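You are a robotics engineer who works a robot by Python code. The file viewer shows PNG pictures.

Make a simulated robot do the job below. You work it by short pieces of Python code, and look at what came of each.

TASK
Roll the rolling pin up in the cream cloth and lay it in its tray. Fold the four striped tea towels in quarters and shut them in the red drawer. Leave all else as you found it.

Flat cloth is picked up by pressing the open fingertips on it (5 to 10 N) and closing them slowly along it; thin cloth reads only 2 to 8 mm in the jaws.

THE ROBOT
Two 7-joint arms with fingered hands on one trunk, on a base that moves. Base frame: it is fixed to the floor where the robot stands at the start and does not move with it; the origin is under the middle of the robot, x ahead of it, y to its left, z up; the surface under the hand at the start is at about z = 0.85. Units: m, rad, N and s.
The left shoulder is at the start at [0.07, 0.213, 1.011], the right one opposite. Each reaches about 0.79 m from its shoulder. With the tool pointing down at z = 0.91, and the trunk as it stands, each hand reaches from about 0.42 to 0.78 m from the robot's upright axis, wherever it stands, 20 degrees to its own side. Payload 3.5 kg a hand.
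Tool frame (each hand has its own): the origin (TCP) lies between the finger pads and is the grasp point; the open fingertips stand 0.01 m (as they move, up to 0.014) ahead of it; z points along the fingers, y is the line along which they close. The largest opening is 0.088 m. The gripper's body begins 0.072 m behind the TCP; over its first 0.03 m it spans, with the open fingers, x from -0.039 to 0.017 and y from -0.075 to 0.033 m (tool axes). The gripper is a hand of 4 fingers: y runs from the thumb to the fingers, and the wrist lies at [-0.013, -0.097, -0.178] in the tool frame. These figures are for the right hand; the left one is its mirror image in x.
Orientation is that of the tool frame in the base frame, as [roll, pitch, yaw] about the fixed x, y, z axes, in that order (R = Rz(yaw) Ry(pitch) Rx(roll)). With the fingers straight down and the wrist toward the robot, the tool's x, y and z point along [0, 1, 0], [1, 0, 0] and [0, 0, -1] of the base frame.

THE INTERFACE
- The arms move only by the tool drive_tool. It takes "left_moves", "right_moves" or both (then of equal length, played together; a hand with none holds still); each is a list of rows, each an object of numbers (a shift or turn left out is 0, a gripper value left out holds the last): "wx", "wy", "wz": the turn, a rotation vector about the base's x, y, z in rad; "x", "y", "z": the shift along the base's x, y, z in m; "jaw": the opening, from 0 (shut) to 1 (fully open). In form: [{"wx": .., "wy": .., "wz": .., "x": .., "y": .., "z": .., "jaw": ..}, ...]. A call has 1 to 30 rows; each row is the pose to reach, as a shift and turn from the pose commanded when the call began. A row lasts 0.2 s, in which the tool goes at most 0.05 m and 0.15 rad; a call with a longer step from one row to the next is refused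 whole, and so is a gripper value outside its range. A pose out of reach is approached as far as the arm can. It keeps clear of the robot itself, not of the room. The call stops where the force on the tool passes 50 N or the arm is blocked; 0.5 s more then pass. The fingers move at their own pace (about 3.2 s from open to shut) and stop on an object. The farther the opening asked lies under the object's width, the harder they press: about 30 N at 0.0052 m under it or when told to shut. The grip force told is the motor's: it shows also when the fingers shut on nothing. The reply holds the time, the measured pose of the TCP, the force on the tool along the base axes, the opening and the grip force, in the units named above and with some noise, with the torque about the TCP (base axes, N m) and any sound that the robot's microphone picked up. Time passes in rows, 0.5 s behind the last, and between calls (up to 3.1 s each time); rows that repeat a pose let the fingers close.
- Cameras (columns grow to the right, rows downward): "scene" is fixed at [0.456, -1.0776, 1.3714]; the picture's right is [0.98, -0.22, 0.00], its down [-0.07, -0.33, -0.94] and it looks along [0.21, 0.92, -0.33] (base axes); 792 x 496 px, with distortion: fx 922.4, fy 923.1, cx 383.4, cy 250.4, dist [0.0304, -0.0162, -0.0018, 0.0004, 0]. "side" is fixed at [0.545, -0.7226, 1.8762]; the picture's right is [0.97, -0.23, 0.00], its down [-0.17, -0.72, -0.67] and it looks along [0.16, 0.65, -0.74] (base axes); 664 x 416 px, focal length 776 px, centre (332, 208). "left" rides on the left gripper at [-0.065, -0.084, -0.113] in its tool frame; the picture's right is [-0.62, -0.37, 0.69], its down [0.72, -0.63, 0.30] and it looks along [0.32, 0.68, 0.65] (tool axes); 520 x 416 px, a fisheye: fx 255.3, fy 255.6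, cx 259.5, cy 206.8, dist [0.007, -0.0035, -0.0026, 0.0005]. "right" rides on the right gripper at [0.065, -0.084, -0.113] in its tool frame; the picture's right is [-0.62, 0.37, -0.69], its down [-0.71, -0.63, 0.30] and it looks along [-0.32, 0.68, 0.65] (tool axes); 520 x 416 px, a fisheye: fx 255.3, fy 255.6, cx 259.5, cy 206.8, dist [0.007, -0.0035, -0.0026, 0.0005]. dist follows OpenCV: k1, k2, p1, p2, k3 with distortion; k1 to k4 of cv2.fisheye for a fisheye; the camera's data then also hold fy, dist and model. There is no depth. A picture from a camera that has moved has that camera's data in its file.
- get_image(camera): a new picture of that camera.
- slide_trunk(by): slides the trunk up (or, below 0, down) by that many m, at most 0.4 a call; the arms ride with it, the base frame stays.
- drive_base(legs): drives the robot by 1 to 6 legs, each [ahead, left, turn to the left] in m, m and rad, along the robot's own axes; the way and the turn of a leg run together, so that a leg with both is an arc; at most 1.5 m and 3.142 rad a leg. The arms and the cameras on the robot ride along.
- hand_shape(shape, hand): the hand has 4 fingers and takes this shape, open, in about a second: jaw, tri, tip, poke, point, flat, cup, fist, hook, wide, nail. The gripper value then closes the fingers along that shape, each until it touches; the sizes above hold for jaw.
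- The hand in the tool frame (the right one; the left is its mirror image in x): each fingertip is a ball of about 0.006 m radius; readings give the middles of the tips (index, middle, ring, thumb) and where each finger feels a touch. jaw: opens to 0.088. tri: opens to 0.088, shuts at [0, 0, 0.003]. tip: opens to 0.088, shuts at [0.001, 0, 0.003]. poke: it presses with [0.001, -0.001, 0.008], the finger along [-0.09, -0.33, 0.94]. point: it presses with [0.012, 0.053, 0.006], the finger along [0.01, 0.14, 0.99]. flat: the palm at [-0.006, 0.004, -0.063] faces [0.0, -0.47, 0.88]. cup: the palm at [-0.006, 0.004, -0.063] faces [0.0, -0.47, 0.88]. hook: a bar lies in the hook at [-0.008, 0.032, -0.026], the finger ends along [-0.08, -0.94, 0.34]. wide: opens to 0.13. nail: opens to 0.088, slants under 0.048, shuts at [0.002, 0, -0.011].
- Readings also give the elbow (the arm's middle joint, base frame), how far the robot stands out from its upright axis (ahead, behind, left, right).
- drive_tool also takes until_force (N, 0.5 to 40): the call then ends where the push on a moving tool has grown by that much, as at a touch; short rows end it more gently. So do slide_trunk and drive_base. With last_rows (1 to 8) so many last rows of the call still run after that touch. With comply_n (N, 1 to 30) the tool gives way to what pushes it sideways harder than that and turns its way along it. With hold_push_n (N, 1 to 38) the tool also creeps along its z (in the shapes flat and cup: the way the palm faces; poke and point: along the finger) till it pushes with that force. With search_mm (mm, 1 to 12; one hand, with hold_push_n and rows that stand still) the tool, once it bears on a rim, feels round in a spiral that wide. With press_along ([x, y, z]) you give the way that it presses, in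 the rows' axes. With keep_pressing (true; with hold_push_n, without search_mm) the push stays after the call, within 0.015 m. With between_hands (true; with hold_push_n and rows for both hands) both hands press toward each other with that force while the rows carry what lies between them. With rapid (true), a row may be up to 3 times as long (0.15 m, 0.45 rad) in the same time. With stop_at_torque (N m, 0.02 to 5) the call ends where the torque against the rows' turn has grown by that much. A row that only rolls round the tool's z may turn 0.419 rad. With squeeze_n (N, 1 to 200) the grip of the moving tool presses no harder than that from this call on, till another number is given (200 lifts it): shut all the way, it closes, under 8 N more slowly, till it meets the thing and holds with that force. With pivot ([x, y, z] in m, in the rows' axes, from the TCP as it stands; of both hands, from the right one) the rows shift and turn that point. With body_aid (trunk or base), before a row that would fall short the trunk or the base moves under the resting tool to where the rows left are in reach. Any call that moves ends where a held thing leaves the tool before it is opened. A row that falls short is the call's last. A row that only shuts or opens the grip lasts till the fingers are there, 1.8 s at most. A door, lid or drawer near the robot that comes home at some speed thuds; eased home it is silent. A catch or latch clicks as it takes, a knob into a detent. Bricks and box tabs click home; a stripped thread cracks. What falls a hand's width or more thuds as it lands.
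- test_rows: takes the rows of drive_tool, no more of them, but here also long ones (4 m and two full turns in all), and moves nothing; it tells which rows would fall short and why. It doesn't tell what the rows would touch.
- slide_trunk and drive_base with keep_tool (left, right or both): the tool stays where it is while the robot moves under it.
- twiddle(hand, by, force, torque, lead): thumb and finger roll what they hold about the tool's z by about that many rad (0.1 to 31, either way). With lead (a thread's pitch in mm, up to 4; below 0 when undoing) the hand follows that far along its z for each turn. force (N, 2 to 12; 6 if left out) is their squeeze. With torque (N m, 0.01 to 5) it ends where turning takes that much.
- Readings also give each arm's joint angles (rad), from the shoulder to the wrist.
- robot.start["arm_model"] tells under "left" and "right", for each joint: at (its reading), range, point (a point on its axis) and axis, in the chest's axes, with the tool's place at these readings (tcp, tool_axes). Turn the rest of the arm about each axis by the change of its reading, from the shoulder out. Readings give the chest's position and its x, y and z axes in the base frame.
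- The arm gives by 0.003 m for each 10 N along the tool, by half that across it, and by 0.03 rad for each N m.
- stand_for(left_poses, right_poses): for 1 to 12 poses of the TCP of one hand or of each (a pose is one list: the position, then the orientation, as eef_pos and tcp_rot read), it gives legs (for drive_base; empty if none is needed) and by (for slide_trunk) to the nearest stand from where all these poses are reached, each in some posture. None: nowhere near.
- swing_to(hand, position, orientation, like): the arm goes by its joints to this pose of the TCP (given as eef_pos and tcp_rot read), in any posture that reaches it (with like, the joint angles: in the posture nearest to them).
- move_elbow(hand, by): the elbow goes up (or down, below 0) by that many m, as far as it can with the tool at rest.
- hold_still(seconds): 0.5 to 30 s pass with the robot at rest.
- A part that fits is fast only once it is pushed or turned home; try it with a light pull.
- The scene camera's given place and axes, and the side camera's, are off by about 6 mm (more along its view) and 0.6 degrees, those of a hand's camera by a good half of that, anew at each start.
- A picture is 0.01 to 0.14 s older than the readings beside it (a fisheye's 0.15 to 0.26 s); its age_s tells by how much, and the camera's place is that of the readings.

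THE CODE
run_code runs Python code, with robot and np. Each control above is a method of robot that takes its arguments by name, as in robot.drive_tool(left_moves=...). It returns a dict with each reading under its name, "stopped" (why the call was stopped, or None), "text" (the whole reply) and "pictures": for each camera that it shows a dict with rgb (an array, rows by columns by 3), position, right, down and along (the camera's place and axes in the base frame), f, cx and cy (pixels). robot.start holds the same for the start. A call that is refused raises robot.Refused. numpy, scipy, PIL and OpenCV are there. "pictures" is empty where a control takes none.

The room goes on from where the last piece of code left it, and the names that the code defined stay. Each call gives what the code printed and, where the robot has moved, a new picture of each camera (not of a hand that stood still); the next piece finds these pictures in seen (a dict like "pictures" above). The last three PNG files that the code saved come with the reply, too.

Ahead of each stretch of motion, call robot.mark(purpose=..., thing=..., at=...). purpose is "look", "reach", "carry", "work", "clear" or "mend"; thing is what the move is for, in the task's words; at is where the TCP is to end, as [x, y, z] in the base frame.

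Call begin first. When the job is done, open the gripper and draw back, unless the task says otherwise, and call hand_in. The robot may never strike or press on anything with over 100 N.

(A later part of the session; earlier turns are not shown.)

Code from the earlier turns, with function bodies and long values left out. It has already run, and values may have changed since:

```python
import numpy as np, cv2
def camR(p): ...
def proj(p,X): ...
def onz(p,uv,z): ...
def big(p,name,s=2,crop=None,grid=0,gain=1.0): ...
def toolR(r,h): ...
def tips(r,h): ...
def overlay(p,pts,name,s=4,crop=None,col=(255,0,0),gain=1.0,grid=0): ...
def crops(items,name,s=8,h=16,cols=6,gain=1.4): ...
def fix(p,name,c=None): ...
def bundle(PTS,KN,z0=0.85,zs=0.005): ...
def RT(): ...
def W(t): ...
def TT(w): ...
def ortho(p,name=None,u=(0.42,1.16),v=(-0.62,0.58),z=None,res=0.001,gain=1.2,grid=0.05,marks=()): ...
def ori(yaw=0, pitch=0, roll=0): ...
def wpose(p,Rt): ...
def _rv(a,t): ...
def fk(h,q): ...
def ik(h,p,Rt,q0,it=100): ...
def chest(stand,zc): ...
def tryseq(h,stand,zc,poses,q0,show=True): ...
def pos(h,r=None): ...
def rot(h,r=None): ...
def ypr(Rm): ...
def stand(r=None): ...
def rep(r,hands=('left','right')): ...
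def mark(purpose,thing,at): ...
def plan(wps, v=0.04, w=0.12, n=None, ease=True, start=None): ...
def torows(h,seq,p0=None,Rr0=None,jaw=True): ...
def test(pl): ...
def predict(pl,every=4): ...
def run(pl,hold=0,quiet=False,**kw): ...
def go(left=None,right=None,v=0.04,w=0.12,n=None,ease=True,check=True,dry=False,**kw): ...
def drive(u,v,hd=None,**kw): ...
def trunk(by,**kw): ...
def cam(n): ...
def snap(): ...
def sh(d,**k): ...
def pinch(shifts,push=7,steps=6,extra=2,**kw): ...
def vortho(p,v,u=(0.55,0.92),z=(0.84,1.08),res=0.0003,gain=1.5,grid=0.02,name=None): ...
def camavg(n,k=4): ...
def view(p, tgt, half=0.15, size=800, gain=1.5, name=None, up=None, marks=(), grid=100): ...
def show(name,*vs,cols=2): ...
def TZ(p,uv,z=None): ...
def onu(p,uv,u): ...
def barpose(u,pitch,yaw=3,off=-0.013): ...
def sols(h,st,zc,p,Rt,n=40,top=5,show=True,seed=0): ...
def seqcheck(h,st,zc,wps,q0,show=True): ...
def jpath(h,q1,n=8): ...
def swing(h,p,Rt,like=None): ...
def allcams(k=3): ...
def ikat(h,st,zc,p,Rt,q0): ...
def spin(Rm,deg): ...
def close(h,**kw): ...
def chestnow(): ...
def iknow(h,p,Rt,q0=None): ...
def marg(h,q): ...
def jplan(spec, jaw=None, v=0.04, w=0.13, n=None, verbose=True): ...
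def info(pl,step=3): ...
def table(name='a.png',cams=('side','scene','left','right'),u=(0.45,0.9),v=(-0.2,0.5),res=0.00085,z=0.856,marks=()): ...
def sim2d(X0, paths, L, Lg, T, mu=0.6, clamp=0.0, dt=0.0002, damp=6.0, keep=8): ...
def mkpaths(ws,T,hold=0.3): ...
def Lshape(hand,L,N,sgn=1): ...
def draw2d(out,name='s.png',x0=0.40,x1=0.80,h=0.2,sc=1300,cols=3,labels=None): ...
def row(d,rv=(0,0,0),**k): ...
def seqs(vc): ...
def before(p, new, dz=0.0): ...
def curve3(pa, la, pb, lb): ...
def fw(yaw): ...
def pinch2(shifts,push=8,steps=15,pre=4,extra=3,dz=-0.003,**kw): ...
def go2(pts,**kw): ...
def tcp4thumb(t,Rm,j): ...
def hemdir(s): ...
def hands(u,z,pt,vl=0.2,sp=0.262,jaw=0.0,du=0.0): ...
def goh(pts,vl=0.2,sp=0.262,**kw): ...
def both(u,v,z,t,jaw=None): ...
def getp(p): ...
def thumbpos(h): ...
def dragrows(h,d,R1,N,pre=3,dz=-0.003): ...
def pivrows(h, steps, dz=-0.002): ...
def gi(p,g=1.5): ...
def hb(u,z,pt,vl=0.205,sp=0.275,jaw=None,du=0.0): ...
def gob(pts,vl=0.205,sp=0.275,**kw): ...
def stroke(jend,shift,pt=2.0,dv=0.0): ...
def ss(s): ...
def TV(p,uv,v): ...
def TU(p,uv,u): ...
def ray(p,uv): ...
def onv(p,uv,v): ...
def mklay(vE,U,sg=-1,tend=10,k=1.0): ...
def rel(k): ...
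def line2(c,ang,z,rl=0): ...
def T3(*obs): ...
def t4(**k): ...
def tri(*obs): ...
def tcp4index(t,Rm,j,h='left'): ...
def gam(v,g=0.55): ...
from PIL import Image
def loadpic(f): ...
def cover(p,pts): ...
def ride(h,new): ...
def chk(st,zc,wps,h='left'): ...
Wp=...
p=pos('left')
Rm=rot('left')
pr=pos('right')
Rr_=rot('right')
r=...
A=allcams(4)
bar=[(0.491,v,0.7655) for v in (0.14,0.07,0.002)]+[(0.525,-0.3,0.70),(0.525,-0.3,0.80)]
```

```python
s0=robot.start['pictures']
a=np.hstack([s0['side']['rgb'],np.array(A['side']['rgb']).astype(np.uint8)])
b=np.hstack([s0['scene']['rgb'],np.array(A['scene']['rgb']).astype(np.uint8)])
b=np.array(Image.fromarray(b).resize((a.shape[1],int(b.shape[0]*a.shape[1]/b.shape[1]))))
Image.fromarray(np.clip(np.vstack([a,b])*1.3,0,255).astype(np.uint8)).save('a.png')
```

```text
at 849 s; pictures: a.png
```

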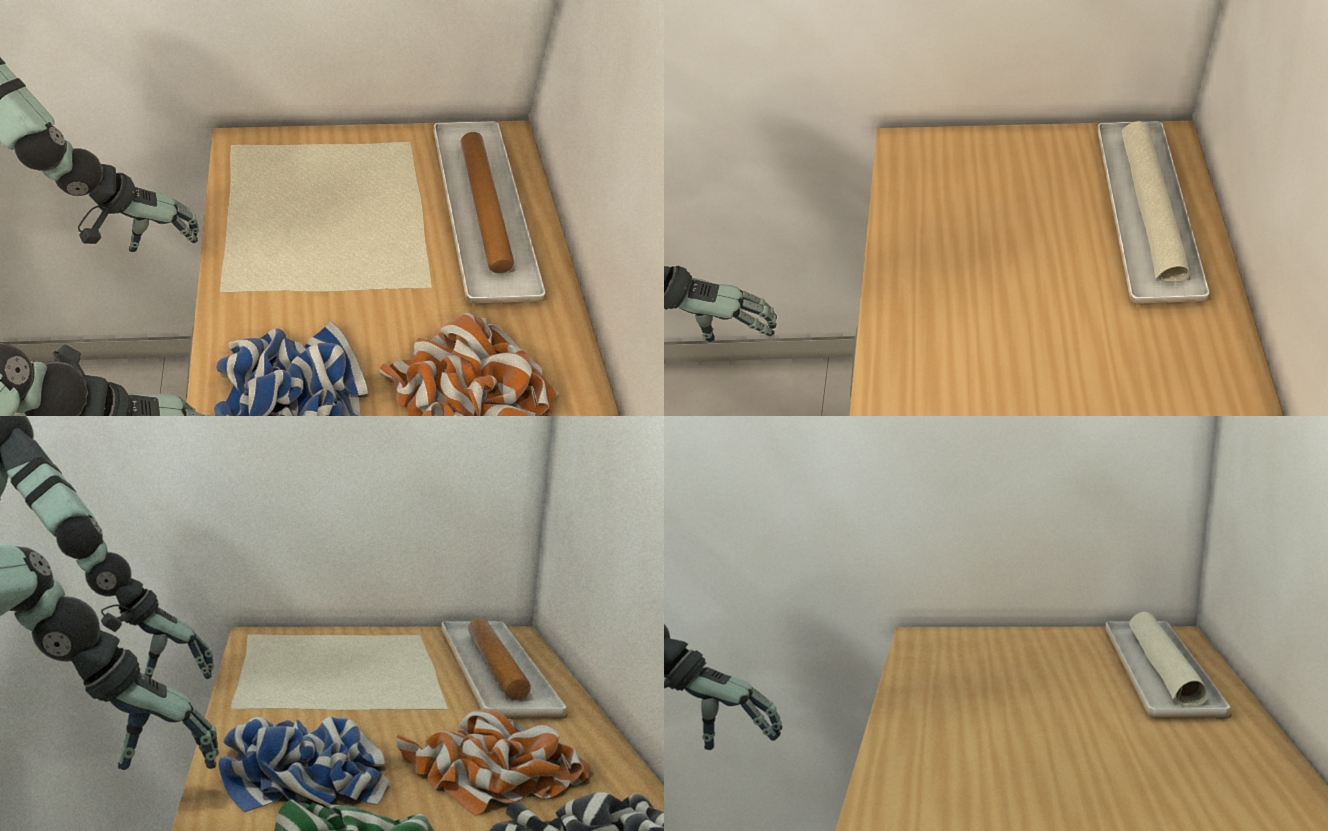

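Request:
hand_in()

```text
Handed in.
```

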